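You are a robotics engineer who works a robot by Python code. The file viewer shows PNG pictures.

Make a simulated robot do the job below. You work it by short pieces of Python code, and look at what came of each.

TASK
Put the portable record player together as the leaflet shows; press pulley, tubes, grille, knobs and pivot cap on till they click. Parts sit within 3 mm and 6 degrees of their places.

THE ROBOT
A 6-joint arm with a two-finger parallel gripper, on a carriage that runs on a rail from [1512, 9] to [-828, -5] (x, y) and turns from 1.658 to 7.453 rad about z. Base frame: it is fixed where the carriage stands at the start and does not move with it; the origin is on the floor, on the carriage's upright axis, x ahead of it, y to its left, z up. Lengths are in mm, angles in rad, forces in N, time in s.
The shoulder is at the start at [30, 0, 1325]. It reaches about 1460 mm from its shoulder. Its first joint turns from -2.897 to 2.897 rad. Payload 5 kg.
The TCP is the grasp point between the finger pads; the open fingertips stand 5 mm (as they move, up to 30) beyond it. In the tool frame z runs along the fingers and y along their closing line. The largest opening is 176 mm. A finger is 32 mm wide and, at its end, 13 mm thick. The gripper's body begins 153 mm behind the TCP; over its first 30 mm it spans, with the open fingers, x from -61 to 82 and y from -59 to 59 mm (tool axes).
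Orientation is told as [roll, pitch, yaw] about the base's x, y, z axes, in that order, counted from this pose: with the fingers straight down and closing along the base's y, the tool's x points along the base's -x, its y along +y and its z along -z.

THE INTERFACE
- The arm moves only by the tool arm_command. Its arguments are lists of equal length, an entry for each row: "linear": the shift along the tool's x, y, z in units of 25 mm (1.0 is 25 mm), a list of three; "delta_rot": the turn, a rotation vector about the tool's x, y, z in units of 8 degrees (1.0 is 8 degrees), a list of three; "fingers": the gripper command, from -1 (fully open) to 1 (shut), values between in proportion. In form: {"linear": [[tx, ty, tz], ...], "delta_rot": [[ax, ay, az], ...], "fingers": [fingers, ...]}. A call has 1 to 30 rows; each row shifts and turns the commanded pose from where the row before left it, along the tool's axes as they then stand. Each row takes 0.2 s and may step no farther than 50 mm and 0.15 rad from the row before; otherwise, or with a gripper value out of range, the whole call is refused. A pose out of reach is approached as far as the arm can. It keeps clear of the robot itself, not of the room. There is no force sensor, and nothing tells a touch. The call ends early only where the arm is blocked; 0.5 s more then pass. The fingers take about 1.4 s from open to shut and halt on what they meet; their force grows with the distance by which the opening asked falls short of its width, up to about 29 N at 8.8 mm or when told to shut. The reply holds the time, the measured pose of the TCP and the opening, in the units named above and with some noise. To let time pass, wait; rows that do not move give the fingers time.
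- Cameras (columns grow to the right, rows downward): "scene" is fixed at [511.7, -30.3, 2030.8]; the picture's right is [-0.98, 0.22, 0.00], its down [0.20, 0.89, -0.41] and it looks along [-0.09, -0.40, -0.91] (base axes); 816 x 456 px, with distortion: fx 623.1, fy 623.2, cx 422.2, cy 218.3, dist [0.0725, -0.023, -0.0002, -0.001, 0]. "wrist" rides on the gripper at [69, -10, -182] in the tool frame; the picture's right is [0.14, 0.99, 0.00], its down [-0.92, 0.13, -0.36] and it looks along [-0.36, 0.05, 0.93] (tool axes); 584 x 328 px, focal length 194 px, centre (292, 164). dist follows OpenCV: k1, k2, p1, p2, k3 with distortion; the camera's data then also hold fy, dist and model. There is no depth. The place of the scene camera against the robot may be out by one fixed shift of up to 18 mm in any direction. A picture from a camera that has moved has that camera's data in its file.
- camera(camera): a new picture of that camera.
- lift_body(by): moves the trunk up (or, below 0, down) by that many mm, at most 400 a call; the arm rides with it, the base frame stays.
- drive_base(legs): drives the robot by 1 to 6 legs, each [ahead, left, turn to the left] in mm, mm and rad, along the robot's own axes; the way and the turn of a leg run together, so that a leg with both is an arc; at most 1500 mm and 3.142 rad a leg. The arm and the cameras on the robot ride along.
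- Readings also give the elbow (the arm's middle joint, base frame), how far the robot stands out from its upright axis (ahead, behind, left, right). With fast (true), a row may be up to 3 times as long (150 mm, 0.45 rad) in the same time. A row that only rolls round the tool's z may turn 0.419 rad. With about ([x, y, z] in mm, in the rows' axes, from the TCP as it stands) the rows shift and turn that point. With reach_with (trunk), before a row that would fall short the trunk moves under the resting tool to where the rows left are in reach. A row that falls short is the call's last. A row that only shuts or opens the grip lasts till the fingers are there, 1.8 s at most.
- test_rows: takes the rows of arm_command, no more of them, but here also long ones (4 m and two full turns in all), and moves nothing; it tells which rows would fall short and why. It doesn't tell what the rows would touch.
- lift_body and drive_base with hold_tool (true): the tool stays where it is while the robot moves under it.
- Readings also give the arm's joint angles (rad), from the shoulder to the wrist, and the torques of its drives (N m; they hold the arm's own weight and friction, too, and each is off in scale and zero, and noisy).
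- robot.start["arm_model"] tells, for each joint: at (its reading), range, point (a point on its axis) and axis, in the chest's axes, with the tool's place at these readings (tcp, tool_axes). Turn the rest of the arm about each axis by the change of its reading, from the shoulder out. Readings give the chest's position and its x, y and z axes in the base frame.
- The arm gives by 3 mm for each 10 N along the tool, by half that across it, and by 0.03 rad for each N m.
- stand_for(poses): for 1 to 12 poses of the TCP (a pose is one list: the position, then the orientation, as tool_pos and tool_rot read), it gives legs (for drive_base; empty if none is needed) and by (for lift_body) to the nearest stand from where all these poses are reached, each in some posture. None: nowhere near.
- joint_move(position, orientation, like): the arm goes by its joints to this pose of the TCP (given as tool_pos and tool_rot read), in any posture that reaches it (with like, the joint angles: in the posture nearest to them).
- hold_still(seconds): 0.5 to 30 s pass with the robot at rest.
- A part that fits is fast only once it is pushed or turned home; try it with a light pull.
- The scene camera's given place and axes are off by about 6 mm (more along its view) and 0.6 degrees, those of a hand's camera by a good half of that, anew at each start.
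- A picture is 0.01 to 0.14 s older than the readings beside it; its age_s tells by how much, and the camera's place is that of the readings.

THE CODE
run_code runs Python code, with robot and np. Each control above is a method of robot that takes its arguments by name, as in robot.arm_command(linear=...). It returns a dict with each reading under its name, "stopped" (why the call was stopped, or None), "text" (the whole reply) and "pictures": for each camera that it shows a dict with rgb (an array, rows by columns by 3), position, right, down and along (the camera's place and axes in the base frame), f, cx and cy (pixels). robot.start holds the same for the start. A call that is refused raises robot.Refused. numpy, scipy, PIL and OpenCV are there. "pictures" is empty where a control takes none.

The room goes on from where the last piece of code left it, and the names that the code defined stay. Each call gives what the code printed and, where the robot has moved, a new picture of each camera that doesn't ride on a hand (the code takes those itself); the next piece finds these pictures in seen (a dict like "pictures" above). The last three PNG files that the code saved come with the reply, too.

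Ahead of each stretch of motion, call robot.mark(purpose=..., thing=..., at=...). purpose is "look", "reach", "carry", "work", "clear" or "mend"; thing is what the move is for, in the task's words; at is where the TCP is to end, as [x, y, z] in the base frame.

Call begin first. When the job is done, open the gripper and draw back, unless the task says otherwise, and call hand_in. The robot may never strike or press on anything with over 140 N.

Request:
begin()

```text
The code runs in /workdir/runs/start0.
t: 0.0
tool_pos: [668.3, 147.3, 1145.5]
tool_rot: [0.001, 0.0, 0.0]
width: 176.0
joint angles: [-0.227, 0.541, 0.0, 2.058, 0.0, 0.543, 0.227]
joint torques: [2.88, -53.15, 7.45, -18.45, 0.48, 0.12, 0.53]
elbow: [395.1, 85.1, 1858.3]
trunk travel left (down, up): [-292.0, 58.0]
robot x, y, heading: [-1.1, -5.5, 0.003]
stands out: [1742.0, 1059.0, 308.0, 247.0]
chest position: [0.0, -0.3, 1324.2]
chest axes: [[1.0, 0.0, 0.0], [0.0, 1.0, 0.0], [0.0, 0.0, 1.0]]
at 0 s; pictures: scene
```

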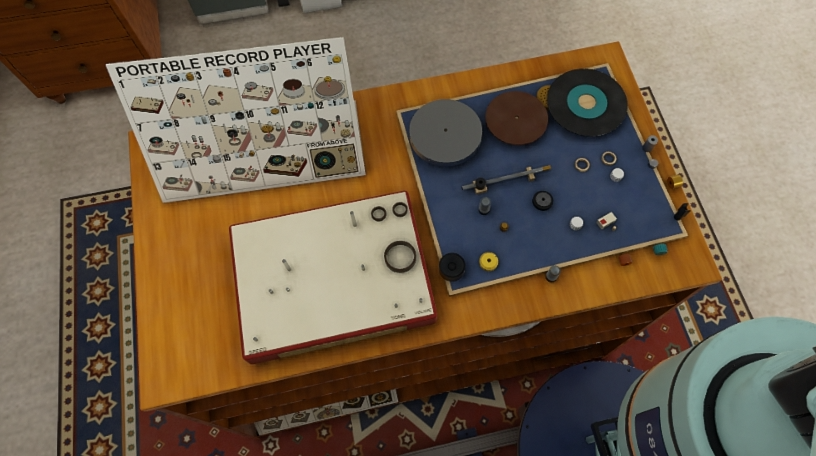

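```python
import pprint
from PIL import Image
s=robot.start
for k,v in s.items():
    if k!='pictures': print(k, v)
for c,p in s['pictures'].items():
    print(c,{k:(v if k!='rgb' else v.shape) for k,v in p.items()})
r=robot.camera(camera='wrist'); print(r['text'])
p=r['pictures']['wrist']; print({k:(v if k!='rgb' else v.shape) for k,v in p.items()})
Image.fromarray(p['rgb']).resize((1168,656),Image.LANCZOS).save('w.png')
im=Image.fromarray(s['pictures']['scene']['rgb'])
im.crop((100,30,380,210)).resize((1680,1080),Image.LANCZOS).save('a.png')
im.crop((390,50,710,310)).resize((1600,1300),Image.LANCZOS).save('b.png')
```

```text
stopped None
text t: 0.0
tool_pos: [668.3, 147.3, 1145.5]
tool_rot: [0.001, 0.0, 0.0]
width: 176.0
joint angles: [-0.227, 0.541, 0.0, 2.058, 0.0, 0.543, 0.227]
joint torques: [2.88, -53.15, 7.45, -18.45, 0.48, 0.12, 0.53]
elbow: [395.1, 85.1, 1858.3]
trunk travel left (down, up): [-292.0, 58.0]
robot x, y, heading: [-1.1, -5.5, 0.003]
stands out: [1742.0, 1059.0, 308.0, 247.0]
chest position: [0.0, -0.3, 1324.2]
chest axes: [[1.0, 0.0, 0.0], [0.0, 1.0, 0.0], [0.0, 0.0, 1.0]]
t 0.0
tool_pos [668.3, 147.3, 1145.5]
tool_rot [0.001, 0.0, 0.0]
width 176.0
joint angles [-0.227, 0.541, 0.0, 2.058, 0.0, 0.543, 0.227]
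joint torques [2.88, -53.15, 7.45, -18.45, 0.48, 0.12, 0.53]
elbow [395.1, 85.1, 1858.3]
trunk travel left (down, up) [-292.0, 58.0]
robot x, y, heading [-1.1, -5.5, 0.003]
stands out [1742.0, 1059.0, 308.0, 247.0]
chest position [0.0, -0.3, 1324.2]
chest axes [[1.0, 0.0, 0.0], [0.0, 1.0, 0.0], [0.0, 0.0, 1.0]]
arm_model {'at': [-0.22689, 0.54175, 0.0, 2.05792, 0.0, 0.54192, 0.22689], 'range': [[-2.86234, 2.86234], [-1.46608, 2.05949], [0.0, 0.0], [0.03491, 2.56563], [-2.86234, 2.86234], [-2.00713, 2.00713], [-3.00197, 3.00197]], 'point': [[30.0, 0.0, -178.0], [30.0, 0.0, 0.0], [127.9, 22.6, 167.0], [394.0, 84.0, 533.4], [507.2, 110.2, 427.6], [667.9, 147.3, 153.6], [667.9, 147.3, 83.6]], 'axis': [[0.0, 0.0, -1.0], [-0.225, 0.9744, 0.0], [0.0, 0.0, 0.0], [-0.225, 0.9744, 0.0], [0.5025, 0.116, -0.8568], [-0.2249, 0.9744, 0.0], [-0.0001, 0.0, -1.0]], 'slides': [False, False, False, False, False, False, False], 'tcp': [667.9, 147.3, -179.4], 'tool_axes': [[-1.0, 0.0, 0.0001], [0.0, 1.0, 0.0], [-0.0001, 0.0, -1.0]]}
scene {'position': array([ 511.7,  -30.3, 2030.8]), 'right': array([-0.9763,  0.2164,  0.    ]), 'down': array([ 0.1975,  0.8911, -0.4086]), 'along': array([-0.0884, -0.3989, -0.9127]), 'f': 623.1, 'cx': 422.2, 'cy': 218.3, 'fy': 623.2, 'dist': array([ 0.0725, -0.023 , -0.0002, -0.001 ,  0.    ]), 'model': 'radial', 'age_s': 0.068, 'rgb': (456, 816, 3)}
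wrist {'position': array([ 600.1,  135.7, 1327.2]), 'right': array([-1.381e-01,  9.904e-01, -6.000e-04]), 'down': array([0.9229, 0.1289, 0.3627]), 'along': array([ 0.3593,  0.0496, -0.932 ]), 'f': 194.3, 'cx': 292.0, 'cy': 164.0, 'age_s': 0.04, 'rgb': (328, 584, 3)}
taken
{'position': array([ 600.1,  135.7, 1327.2]), 'right': array([-1.381e-01,  9.904e-01, -6.000e-04]), 'down': array([0.9229, 0.1289, 0.3627]), 'along': array([ 0.3593,  0.0496, -0.932 ]), 'f': 194.3, 'cx': 292.0, 'cy': 164.0, 'age_s': 0.04, 'rgb': (328, 584, 3)}
at 0 s; pictures: w.png, a.png, b.png
```

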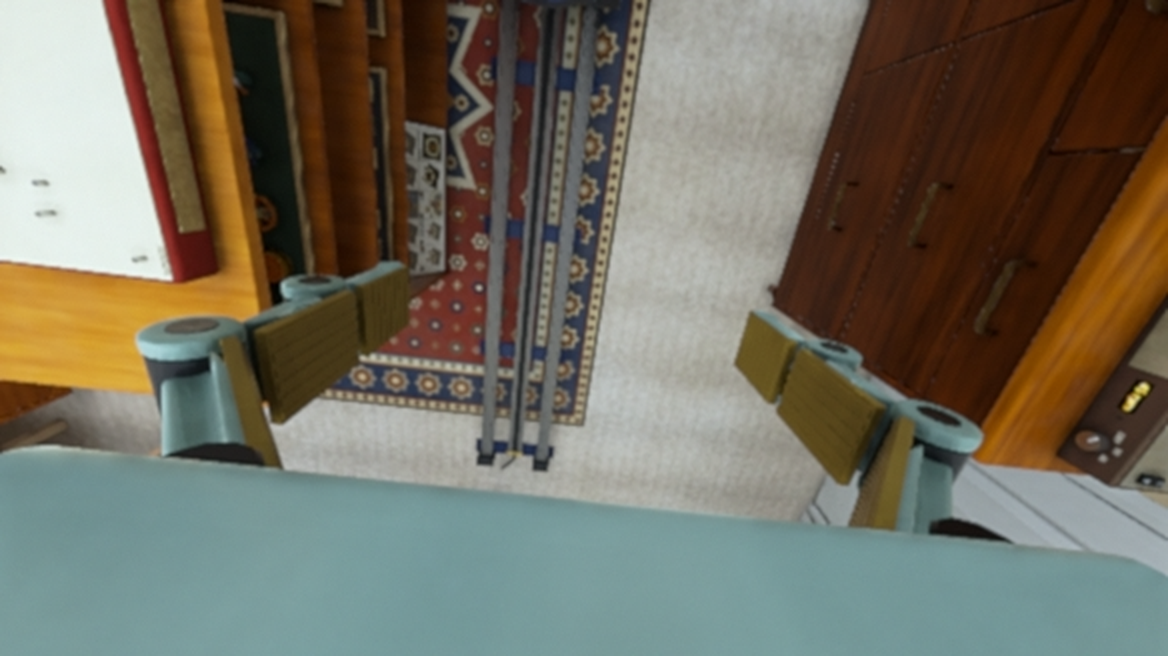

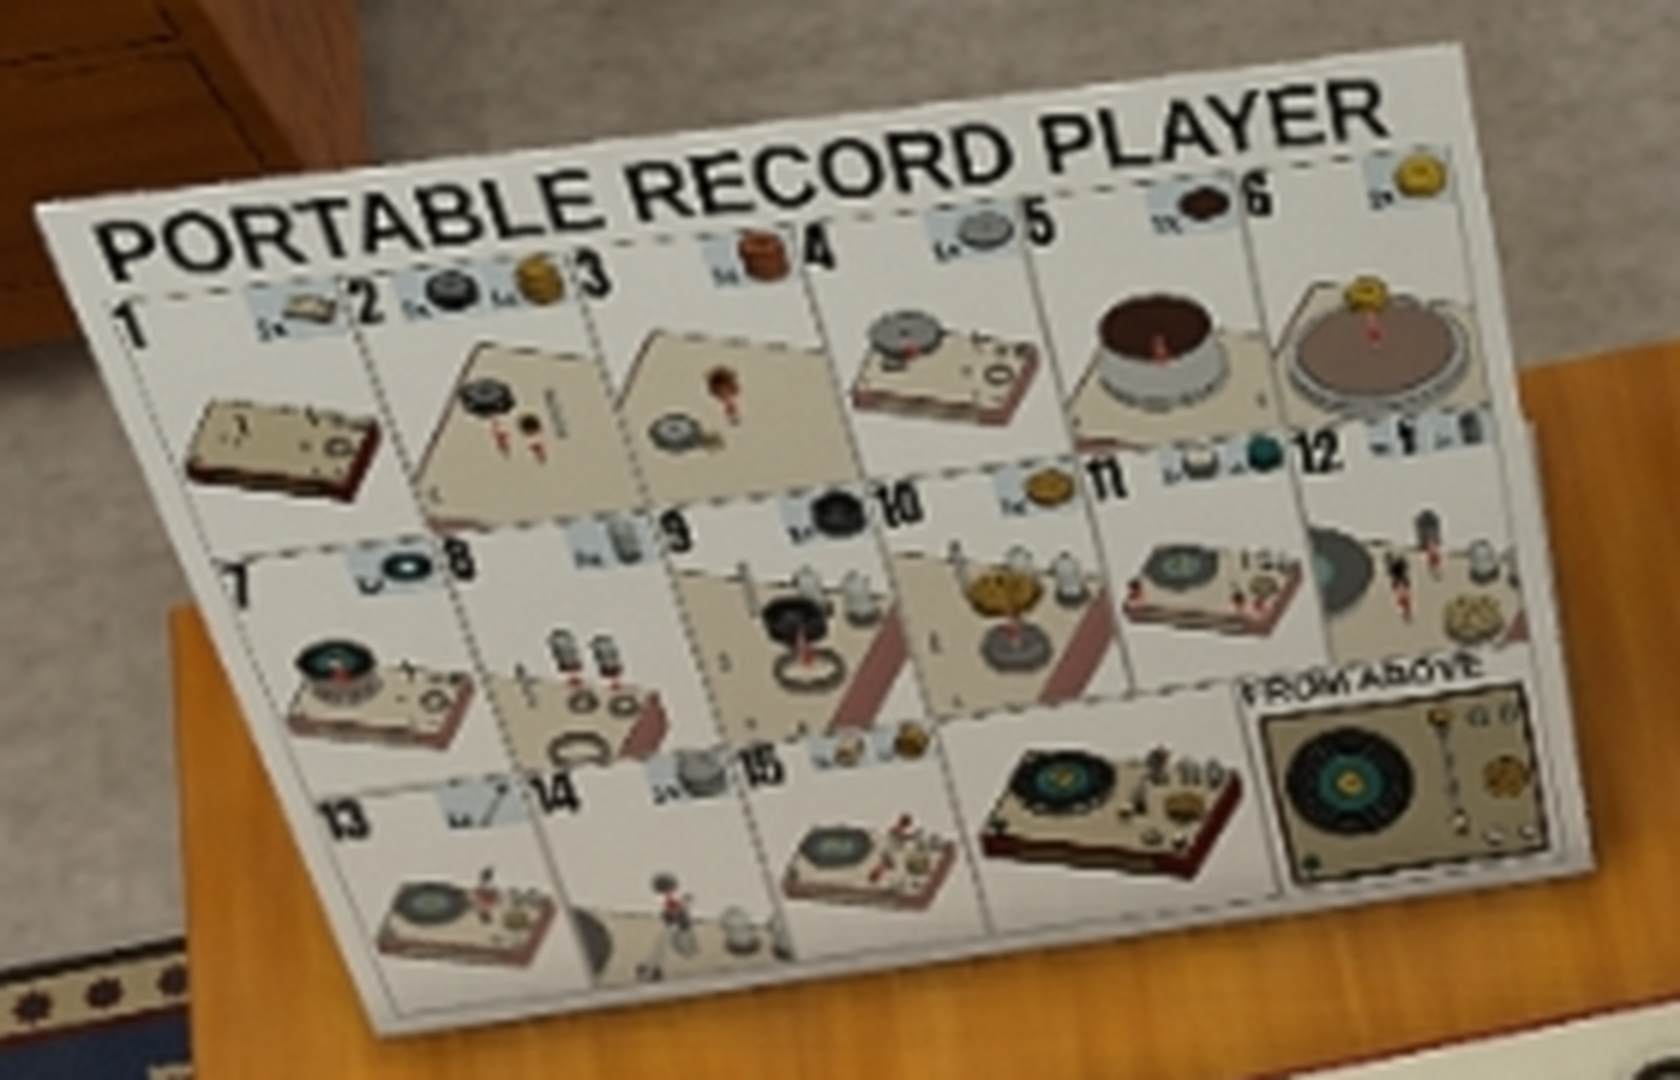

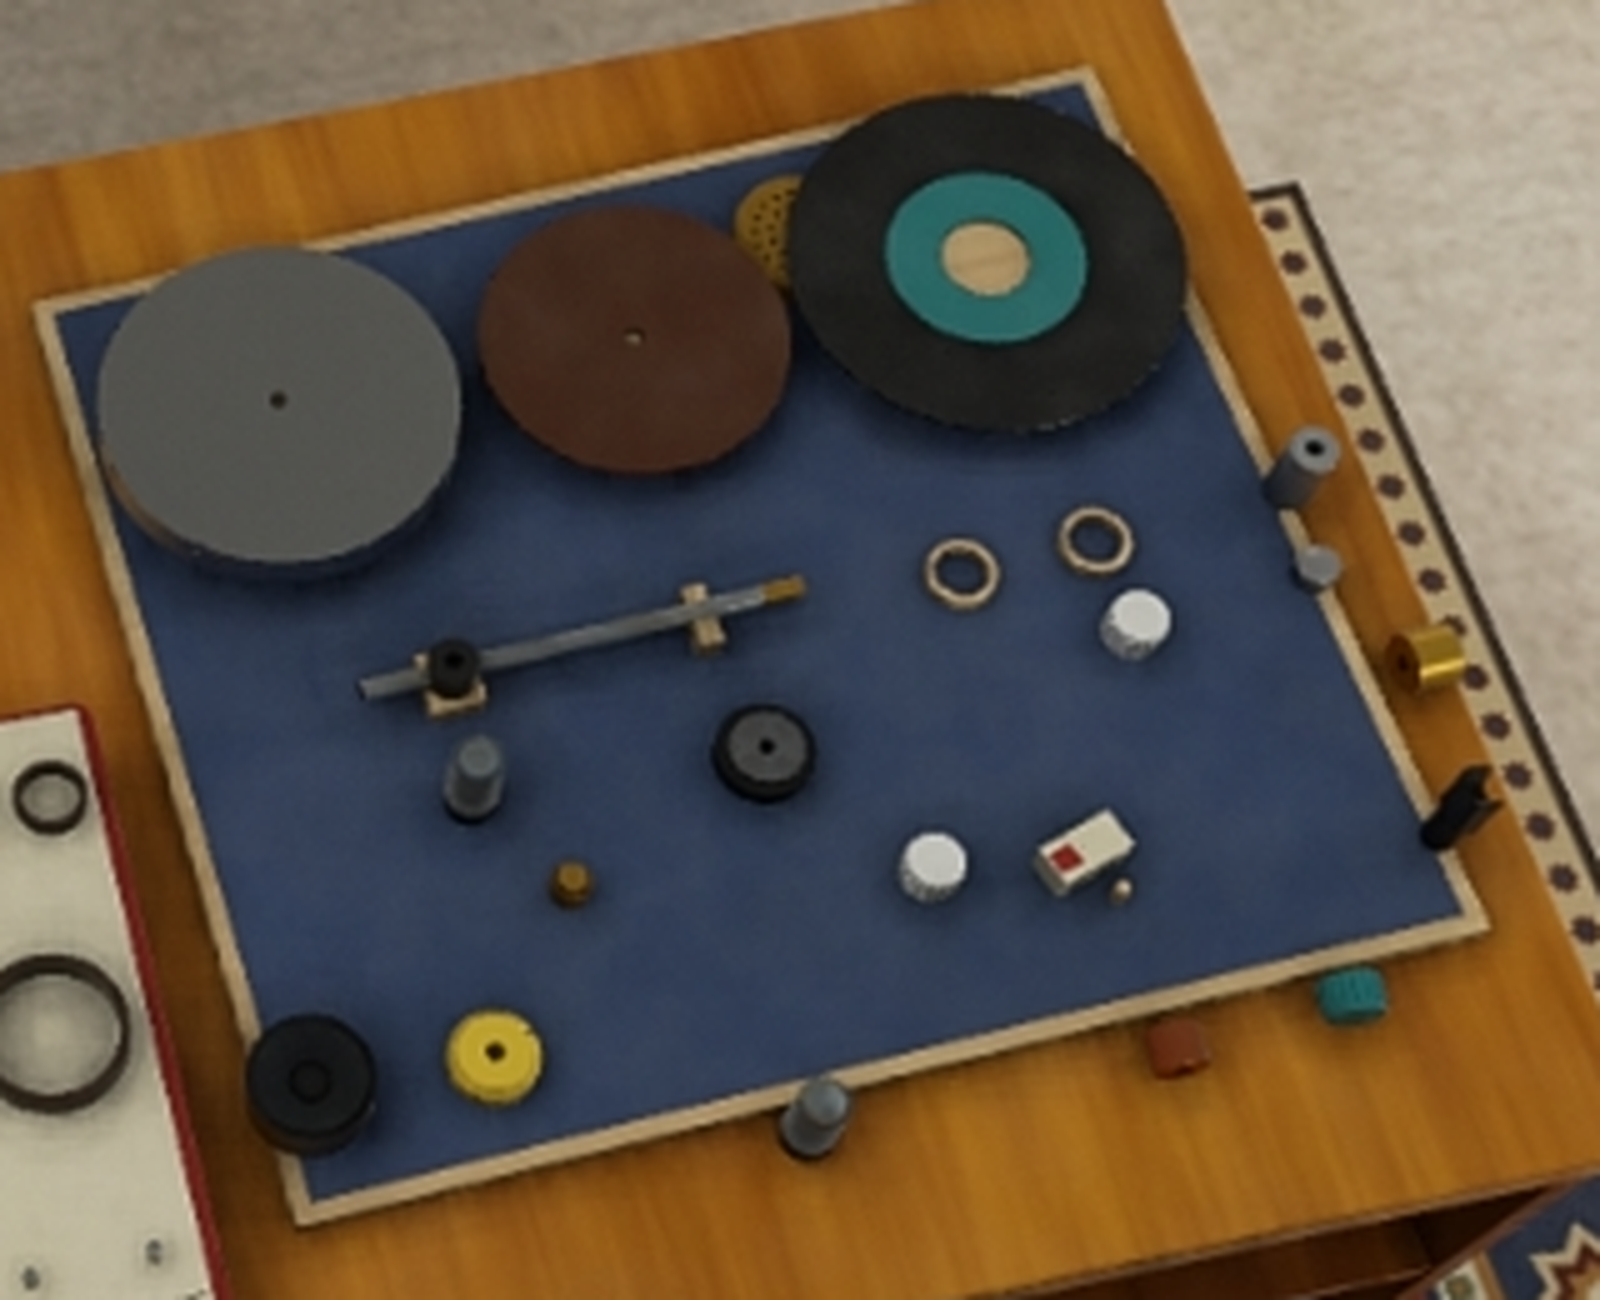

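```python
import time, cv2
def avg(cam,n=12):
    acc=[];
    for i in range(n):
        r=robot.camera(camera=cam); p=r['pictures'][cam]; acc.append(p['rgb'].astype(np.float32))
    p=dict(p); p['rgb']=np.mean(acc,0); p['std']=np.std(acc,0).mean()
    return p
t0=time.time()
S0=avg('scene',30); print(S0['std'], time.time()-t0)
def crop(p,box,sc,name,gamma=1.0,sharp=0):
    im=p['rgb'] if isinstance(p,dict) else p
    x0,y0,x1,y1=box
    c=im[y0:y1,x0:x1].astype(np.float32)
    c=cv2.resize(c,None,fx=sc,fy=sc,interpolation=cv2.INTER_CUBIC)
    if sharp:
        c=c+sharp*(c-cv2.GaussianBlur(c,(0,0),sc*0.9))
    c=255*(np.clip(c,0,255)/255)**gamma
    Image.fromarray(c.astype(np.uint8)).save(name)
crop(S0,(105,55,245,205),9,'a.png',0.8,1.0)
crop(S0,(230,40,370,190),9,'b.png',0.8,1.0)
crop(S0,(220,180,450,370),7,'c.png',0.9,0.7)
print(robot.camera(camera='scene')['text'])
```

```text
0.74534637 23.2735435962677
taken
at 0 s; pictures: a.png, b.png, c.png
```

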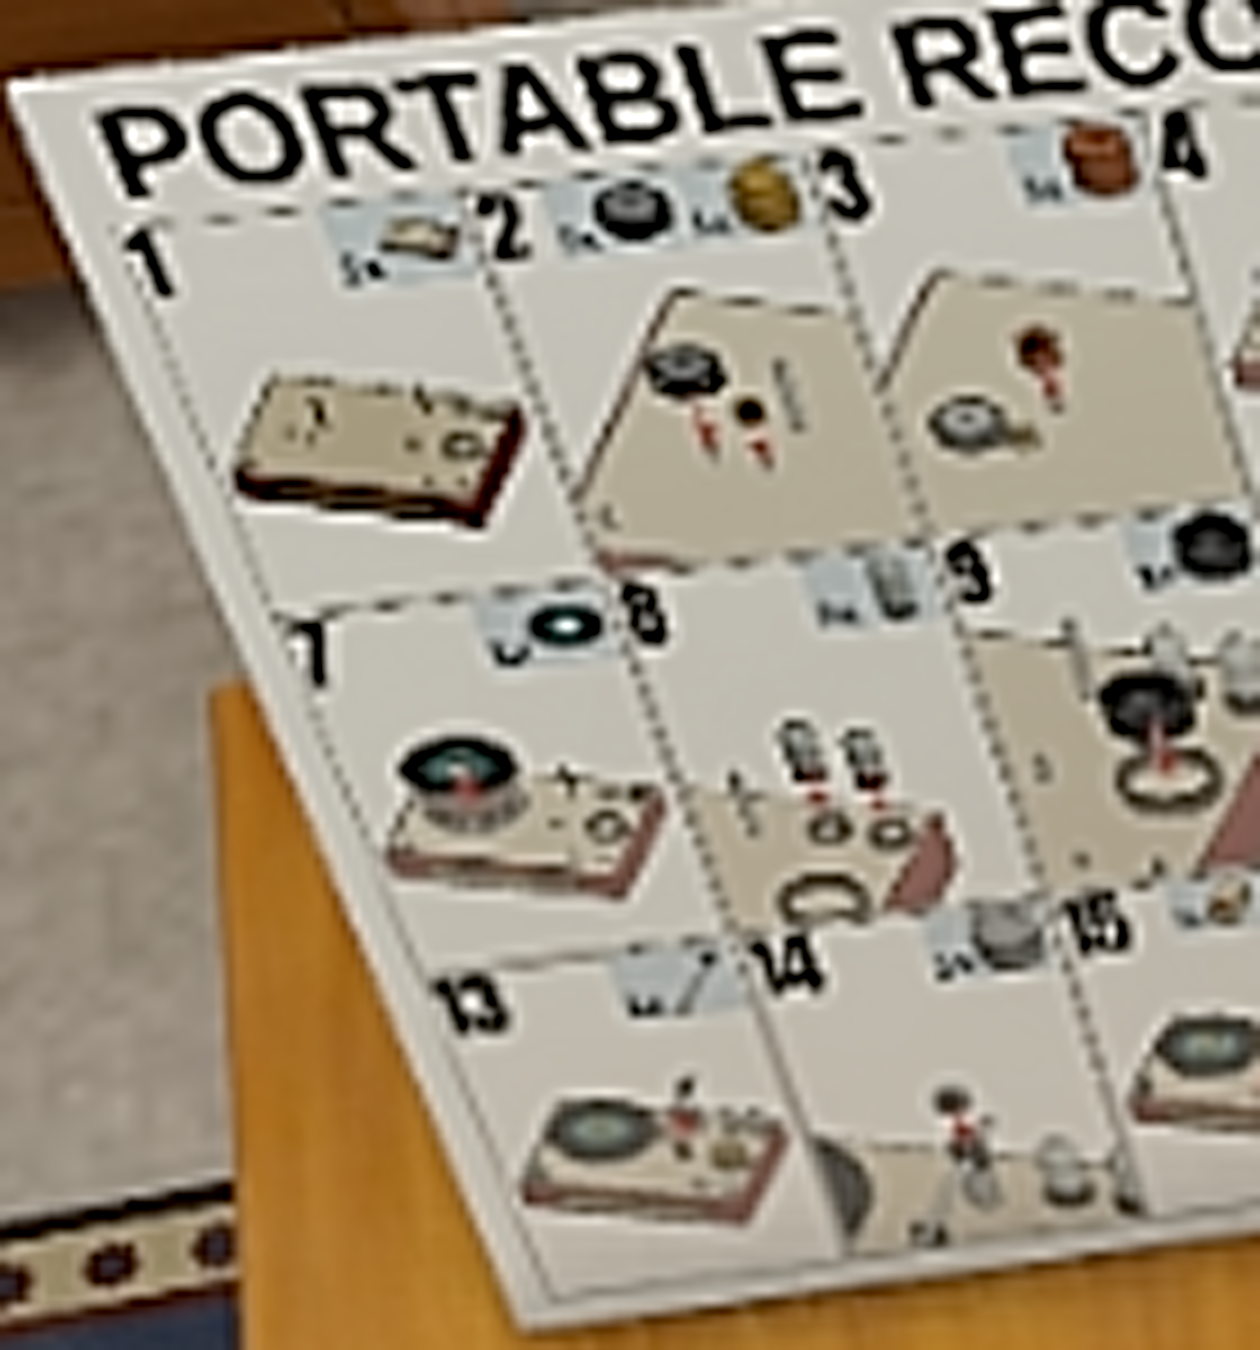

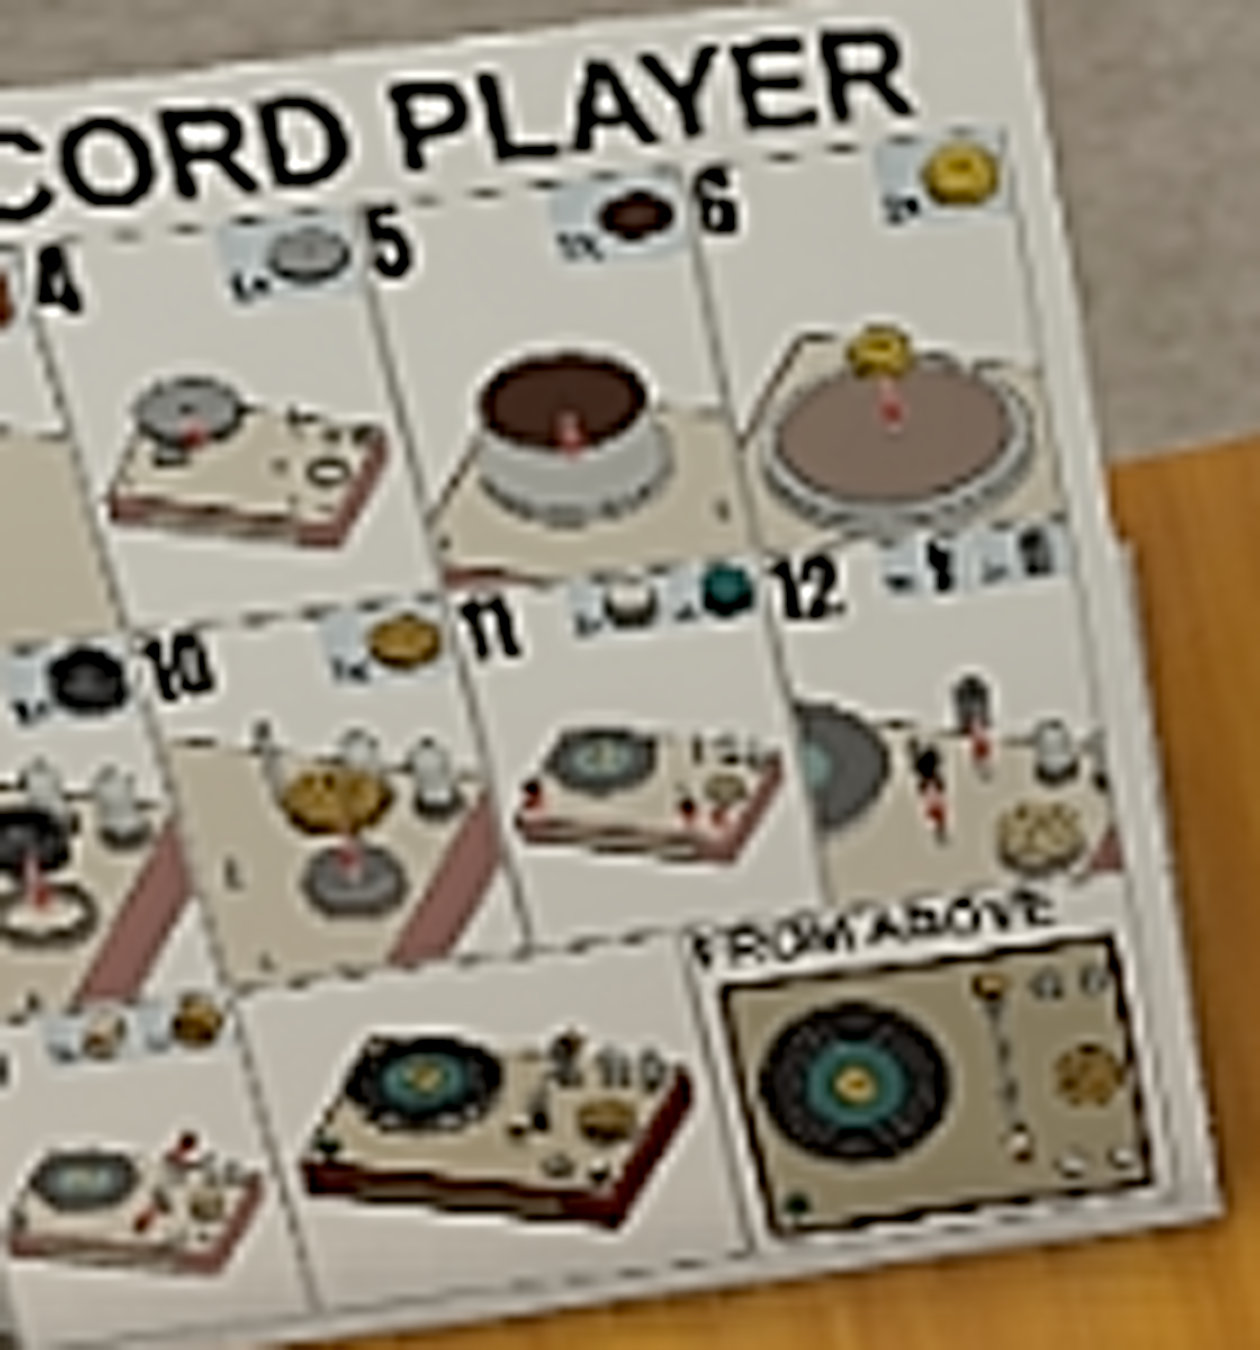

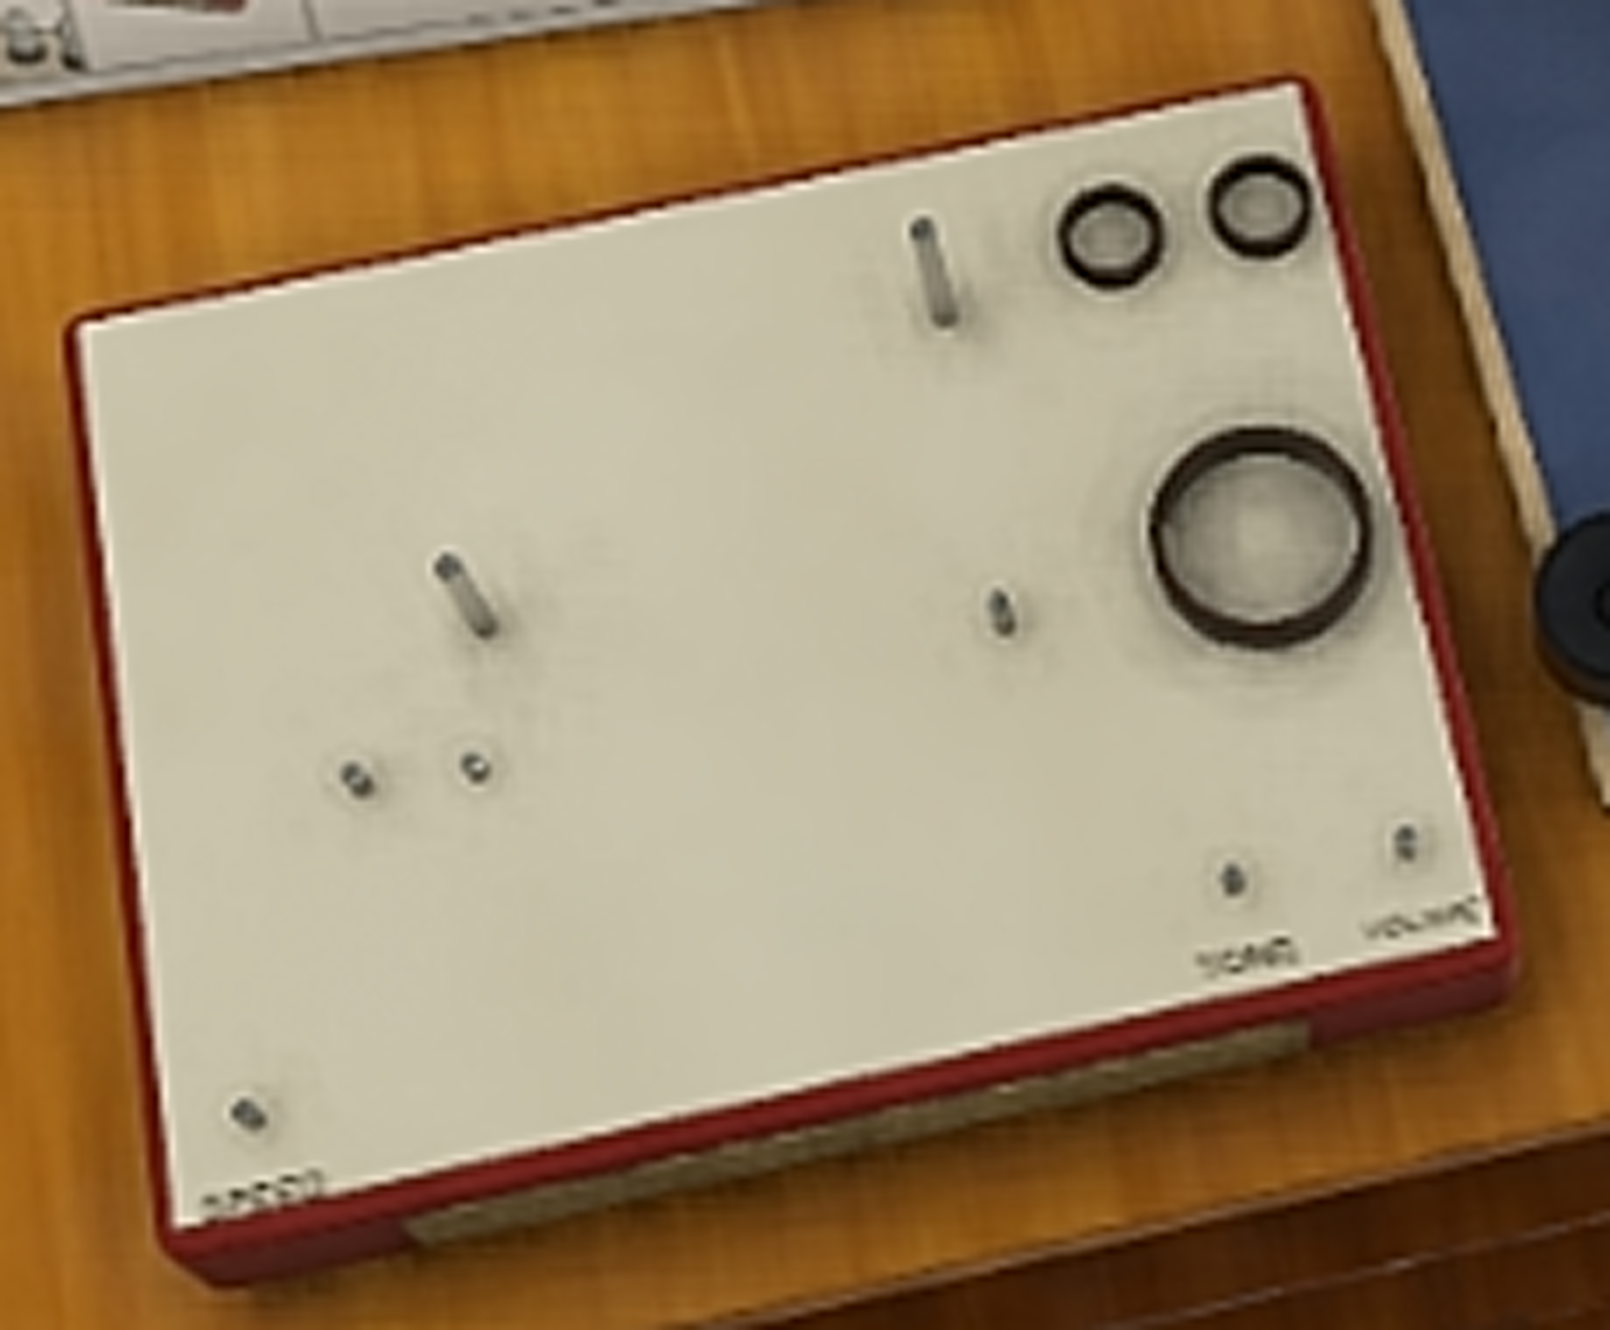

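```python
crop(S0,(600,120,710,280),10,'a.png',0.65,0.5)
crop(S0,(430,150,580,300),10,'b.png',0.65,0.5)
crop(S0,(560,140,640,240),14,'c.png',0.7,0.5)
```

```text
at 0 s; pictures: a.png, b.png, c.png
```

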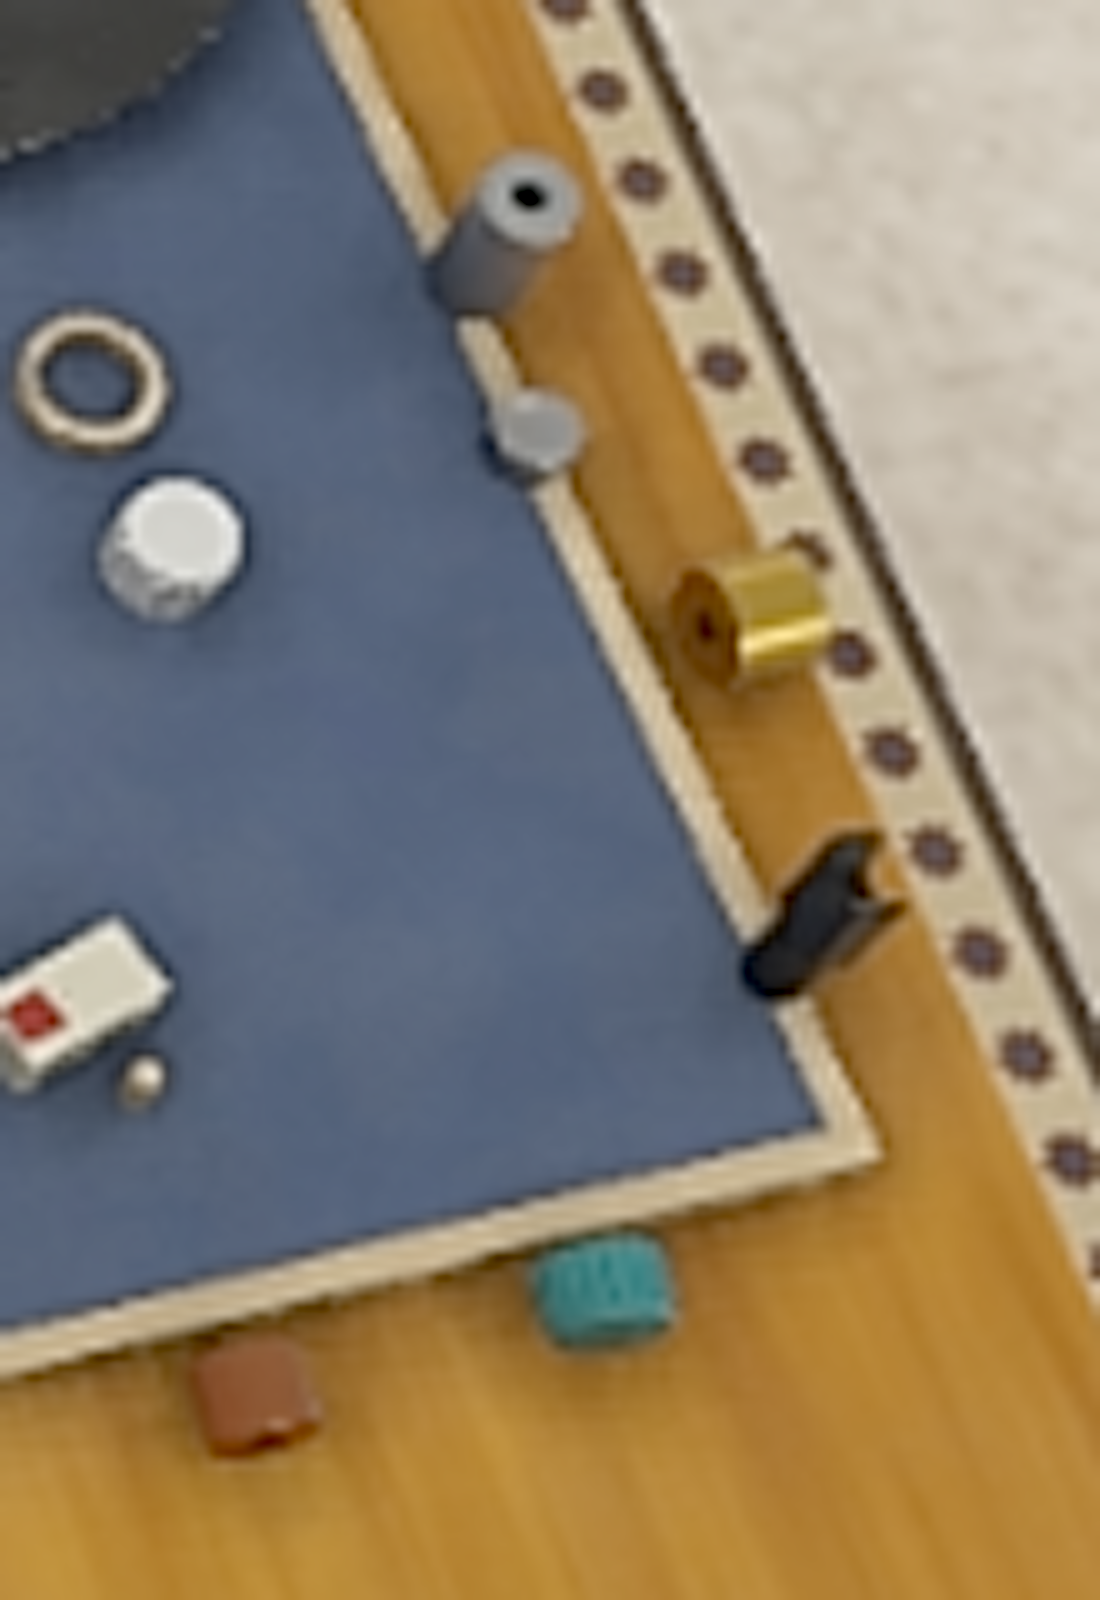

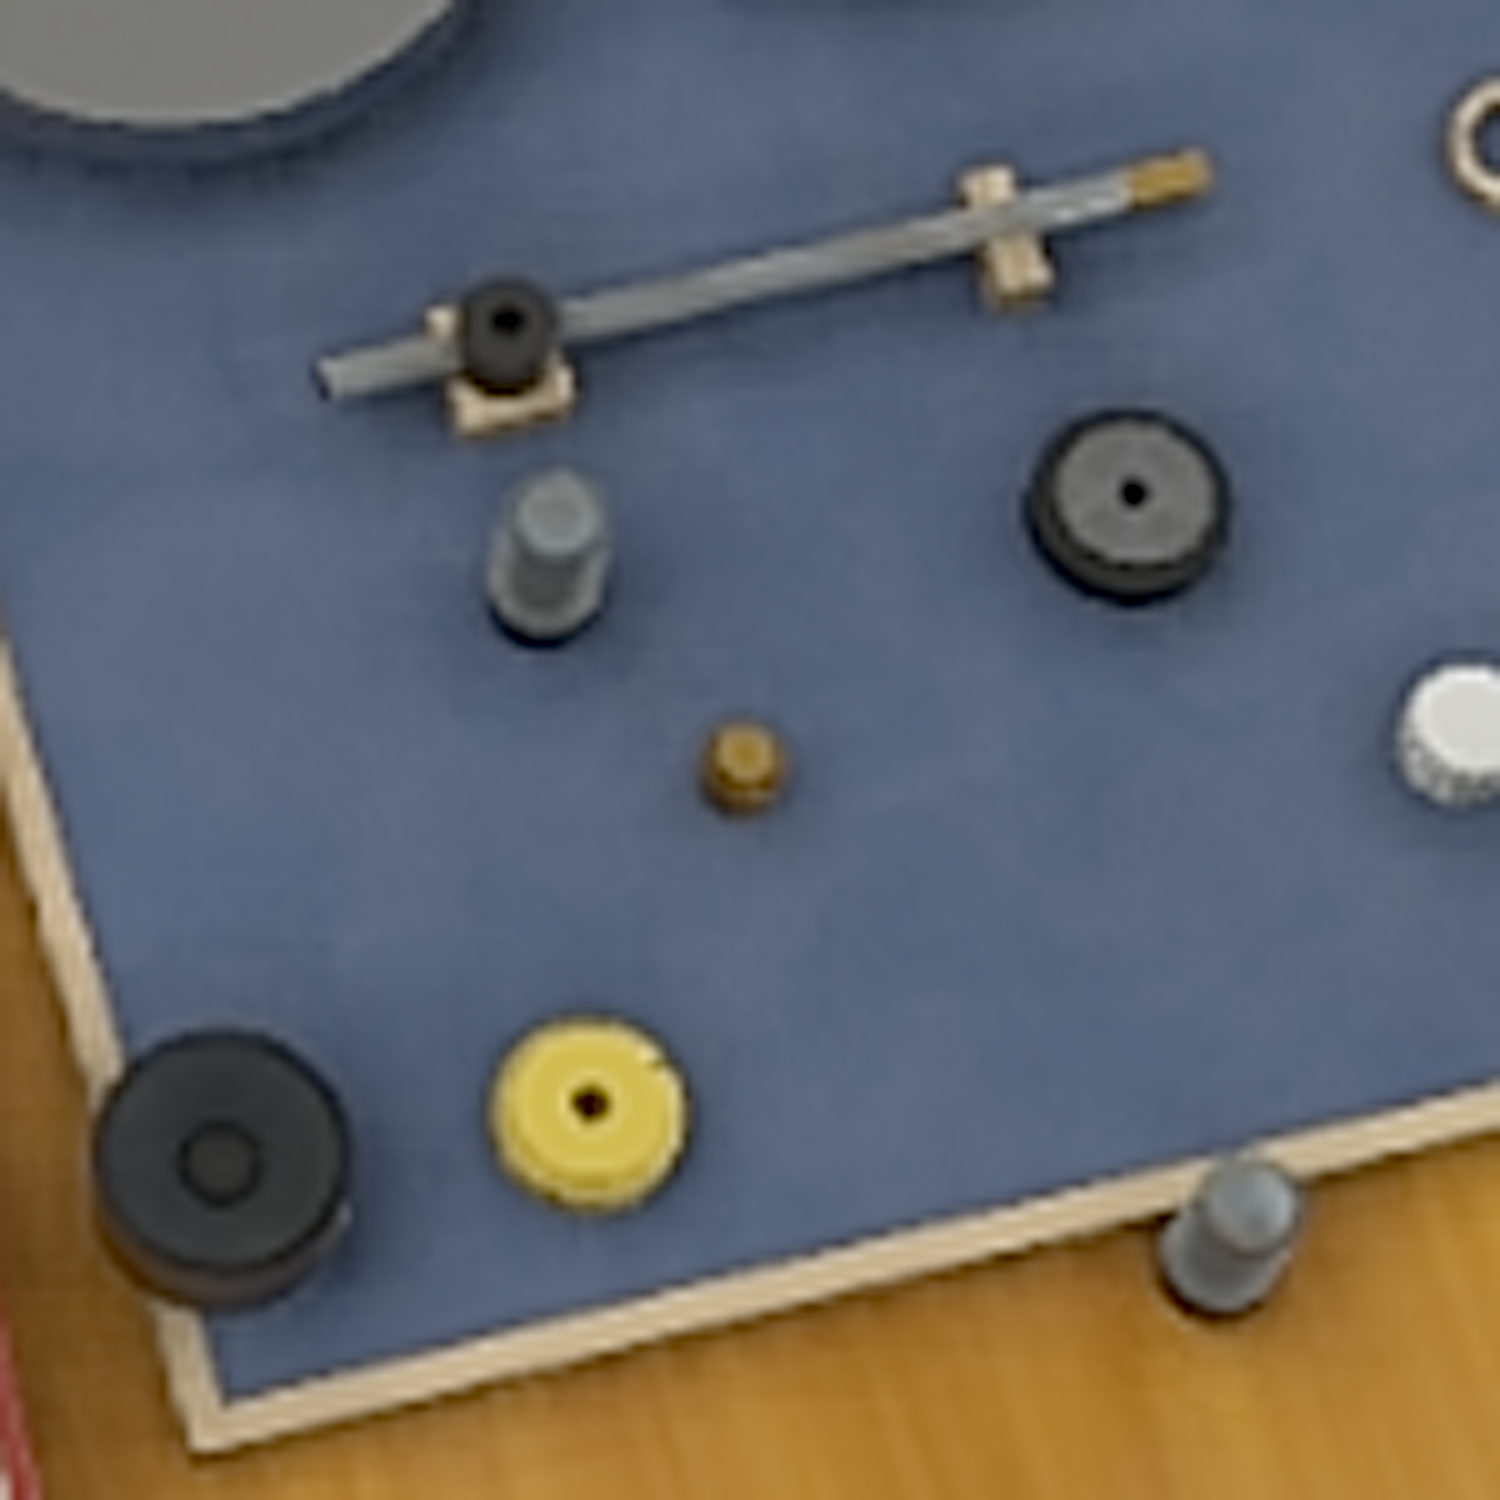

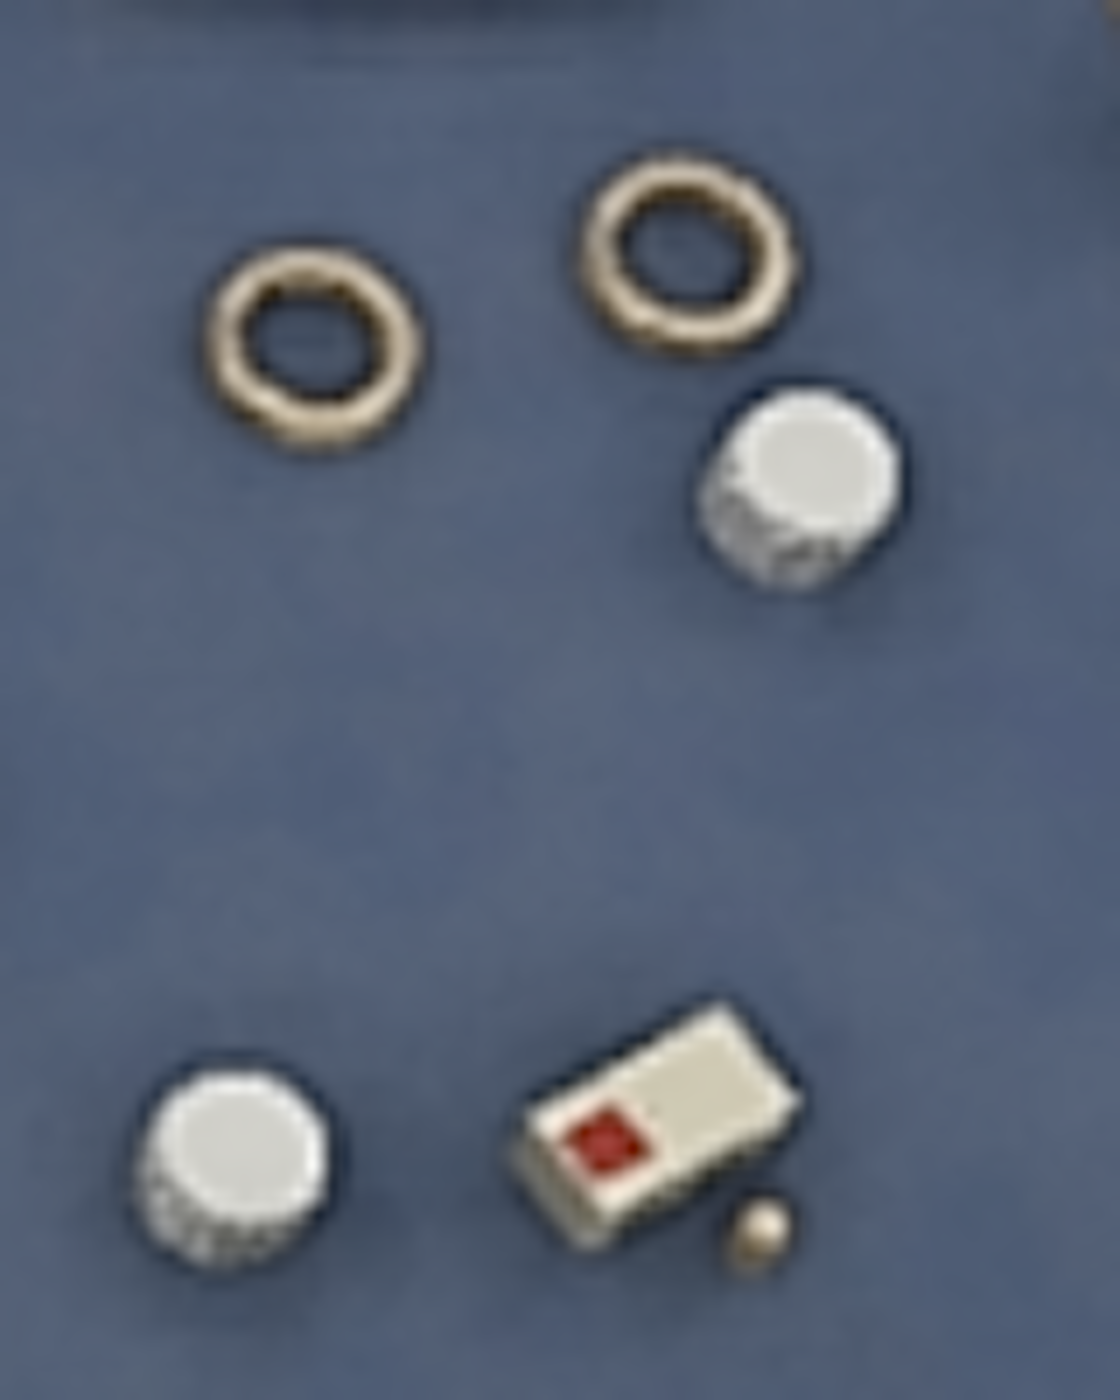

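```python
from scipy.spatial.transform import Rotation as Rot
from scipy.optimize import least_squares
np.set_printoptions(precision=2,suppress=True,linewidth=160)
R0=np.diag([-1.,1,-1])
def rpy2R(r): return Rot.from_euler('xyz',r).as_matrix()@R0
def R2rpy(R): return Rot.from_matrix(R@R0).as_euler('xyz')
class Cam:
    def __init__(s,pos,R,f,cx,cy,dist=None,fy=None):
        s.pos=np.array(pos,float); s.R=np.array(R,float); s.f=f; s.fy=fy or f; s.cx=cx; s.cy=cy; s.dist=dist
    def proj(s,X):
        X=np.asarray(X,float); d=(X-s.pos)@s.R
        x=d[...,0]/d[...,2]; y=d[...,1]/d[...,2]
        if s.dist is not None:
            k1,k2,p1,p2,k3=s.dist; r2=x*x+y*y; k=1+k1*r2+k2*r2**2+k3*r2**3
            x,y=x*k+2*p1*x*y+p2*(r2+2*x*x), y*k+p1*(r2+2*y*y)+2*p2*x*y
        return np.stack([s.f*x+s.cx,s.fy*y+s.cy],-1)
    def ray(s,uv):
        uv=np.asarray(uv,float); x0=(uv[...,0]-s.cx)/s.f; y0=(uv[...,1]-s.cy)/s.fy; x,y=x0,y0
        if s.dist is not None:
            k1,k2,p1,p2,k3=s.dist
            for i in range(10):
                r2=x*x+y*y; k=1+k1*r2+k2*r2**2+k3*r2**3
                x,y=(x0-2*p1*x*y-p2*(r2+2*x*x))/k,(y0-p1*(r2+2*y*y)-2*p2*x*y)/k
        d=np.stack([x,y,np.ones_like(x)],-1)@s.R.T
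        return d/np.linalg.norm(d,axis=-1,keepdims=True)
    def hit(s,uv,z):
        d=s.ray(uv); return s.pos+d*((z-s.pos[2])/d[...,2])[...,None]
def ortho(M):
    u,_,v=np.linalg.svd(M); return u@v
def camof(p): return Cam(p['position'],ortho(np.stack([p['right'],p['down'],p['along']],1)),p['f'],p['cx'],p['cy'],p.get('dist'),p.get('fy'))
def tri(obs):
    A=np.zeros((3,3)); b=np.zeros(3)
    for c,uv in obs:
        d=c.ray(uv); P=np.eye(3)-np.outer(d,d); A+=P; b+=P@c.pos
    X=np.linalg.solve(A,b); return X,[np.round(c.proj(X)-uv,2) for c,uv in obs]
W0=avg('wrist',6)
SC0=camof(S0); w0=camof(W0)
def sc(u,v,box=(220,180),k=7): return np.array([box[0]+(u+.5)/k-.5,box[1]+(v+.5)/k-.5])
print(tri([(SC0,sc(175,1230)),(w0,np.array([173,279])/2)]))
print(tri([(SC0,sc(250,1113)),(w0,np.array([143,258])/2)]))
print(tri([(SC0,sc(358,780)),(w0,np.array([46,213])/2)]))
print(tri([(SC0,sc(476,768)),(w0,np.array([40,183])/2)]))
print('table corner',tri([(SC0,np.array([141,410.])),(w0,np.array([278,398])/2)]))
r=robot.camera(camera='wrist'); print(r.keys())
for i in range(3):
    p=robot.camera(camera='wrist')['pictures']['wrist']; print(p['position'],p['right'],p['along'])
crop(W0,(0,100,292,260),5,'a.png',0.8)
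crop(W0,(292,100,584,300),5,'b.png',0.8)
```

```text
(array([ 779.97, -337.9 ,  871.01]), [array([-0.93,  0.36]), array([-0.2 , -0.71])])
(array([ 757.34, -363.74,  873.72]), [array([-1.01,  0.34]), array([-0.22, -0.81])])
(array([ 717.18, -446.14,  882.74]), [array([-0.85,  0.21]), array([-0.2 , -0.76])])
(array([ 685.65, -443.03,  881.45]), [array([-0.78,  0.16]), array([-0.16, -0.72])])
table corner (array([ 992.55, -300.52,  792.55]), [array([ 0.46, -0.32]), array([0.13, 0.25])])
dict_keys(['stopped', 'text', 'taken', 'pictures'])
[ 600.1  135.7 1327.2] [-0.14  0.99 -0.  ] [ 0.36  0.05 -0.93]
[ 600.1  135.7 1327.2] [-0.14  0.99 -0.  ] [ 0.36  0.05 -0.93]
[ 600.1  135.7 1327.2] [-0.14  0.99 -0.  ] [ 0.36  0.05 -0.93]
at 0 s; pictures: a.png, b.png
```

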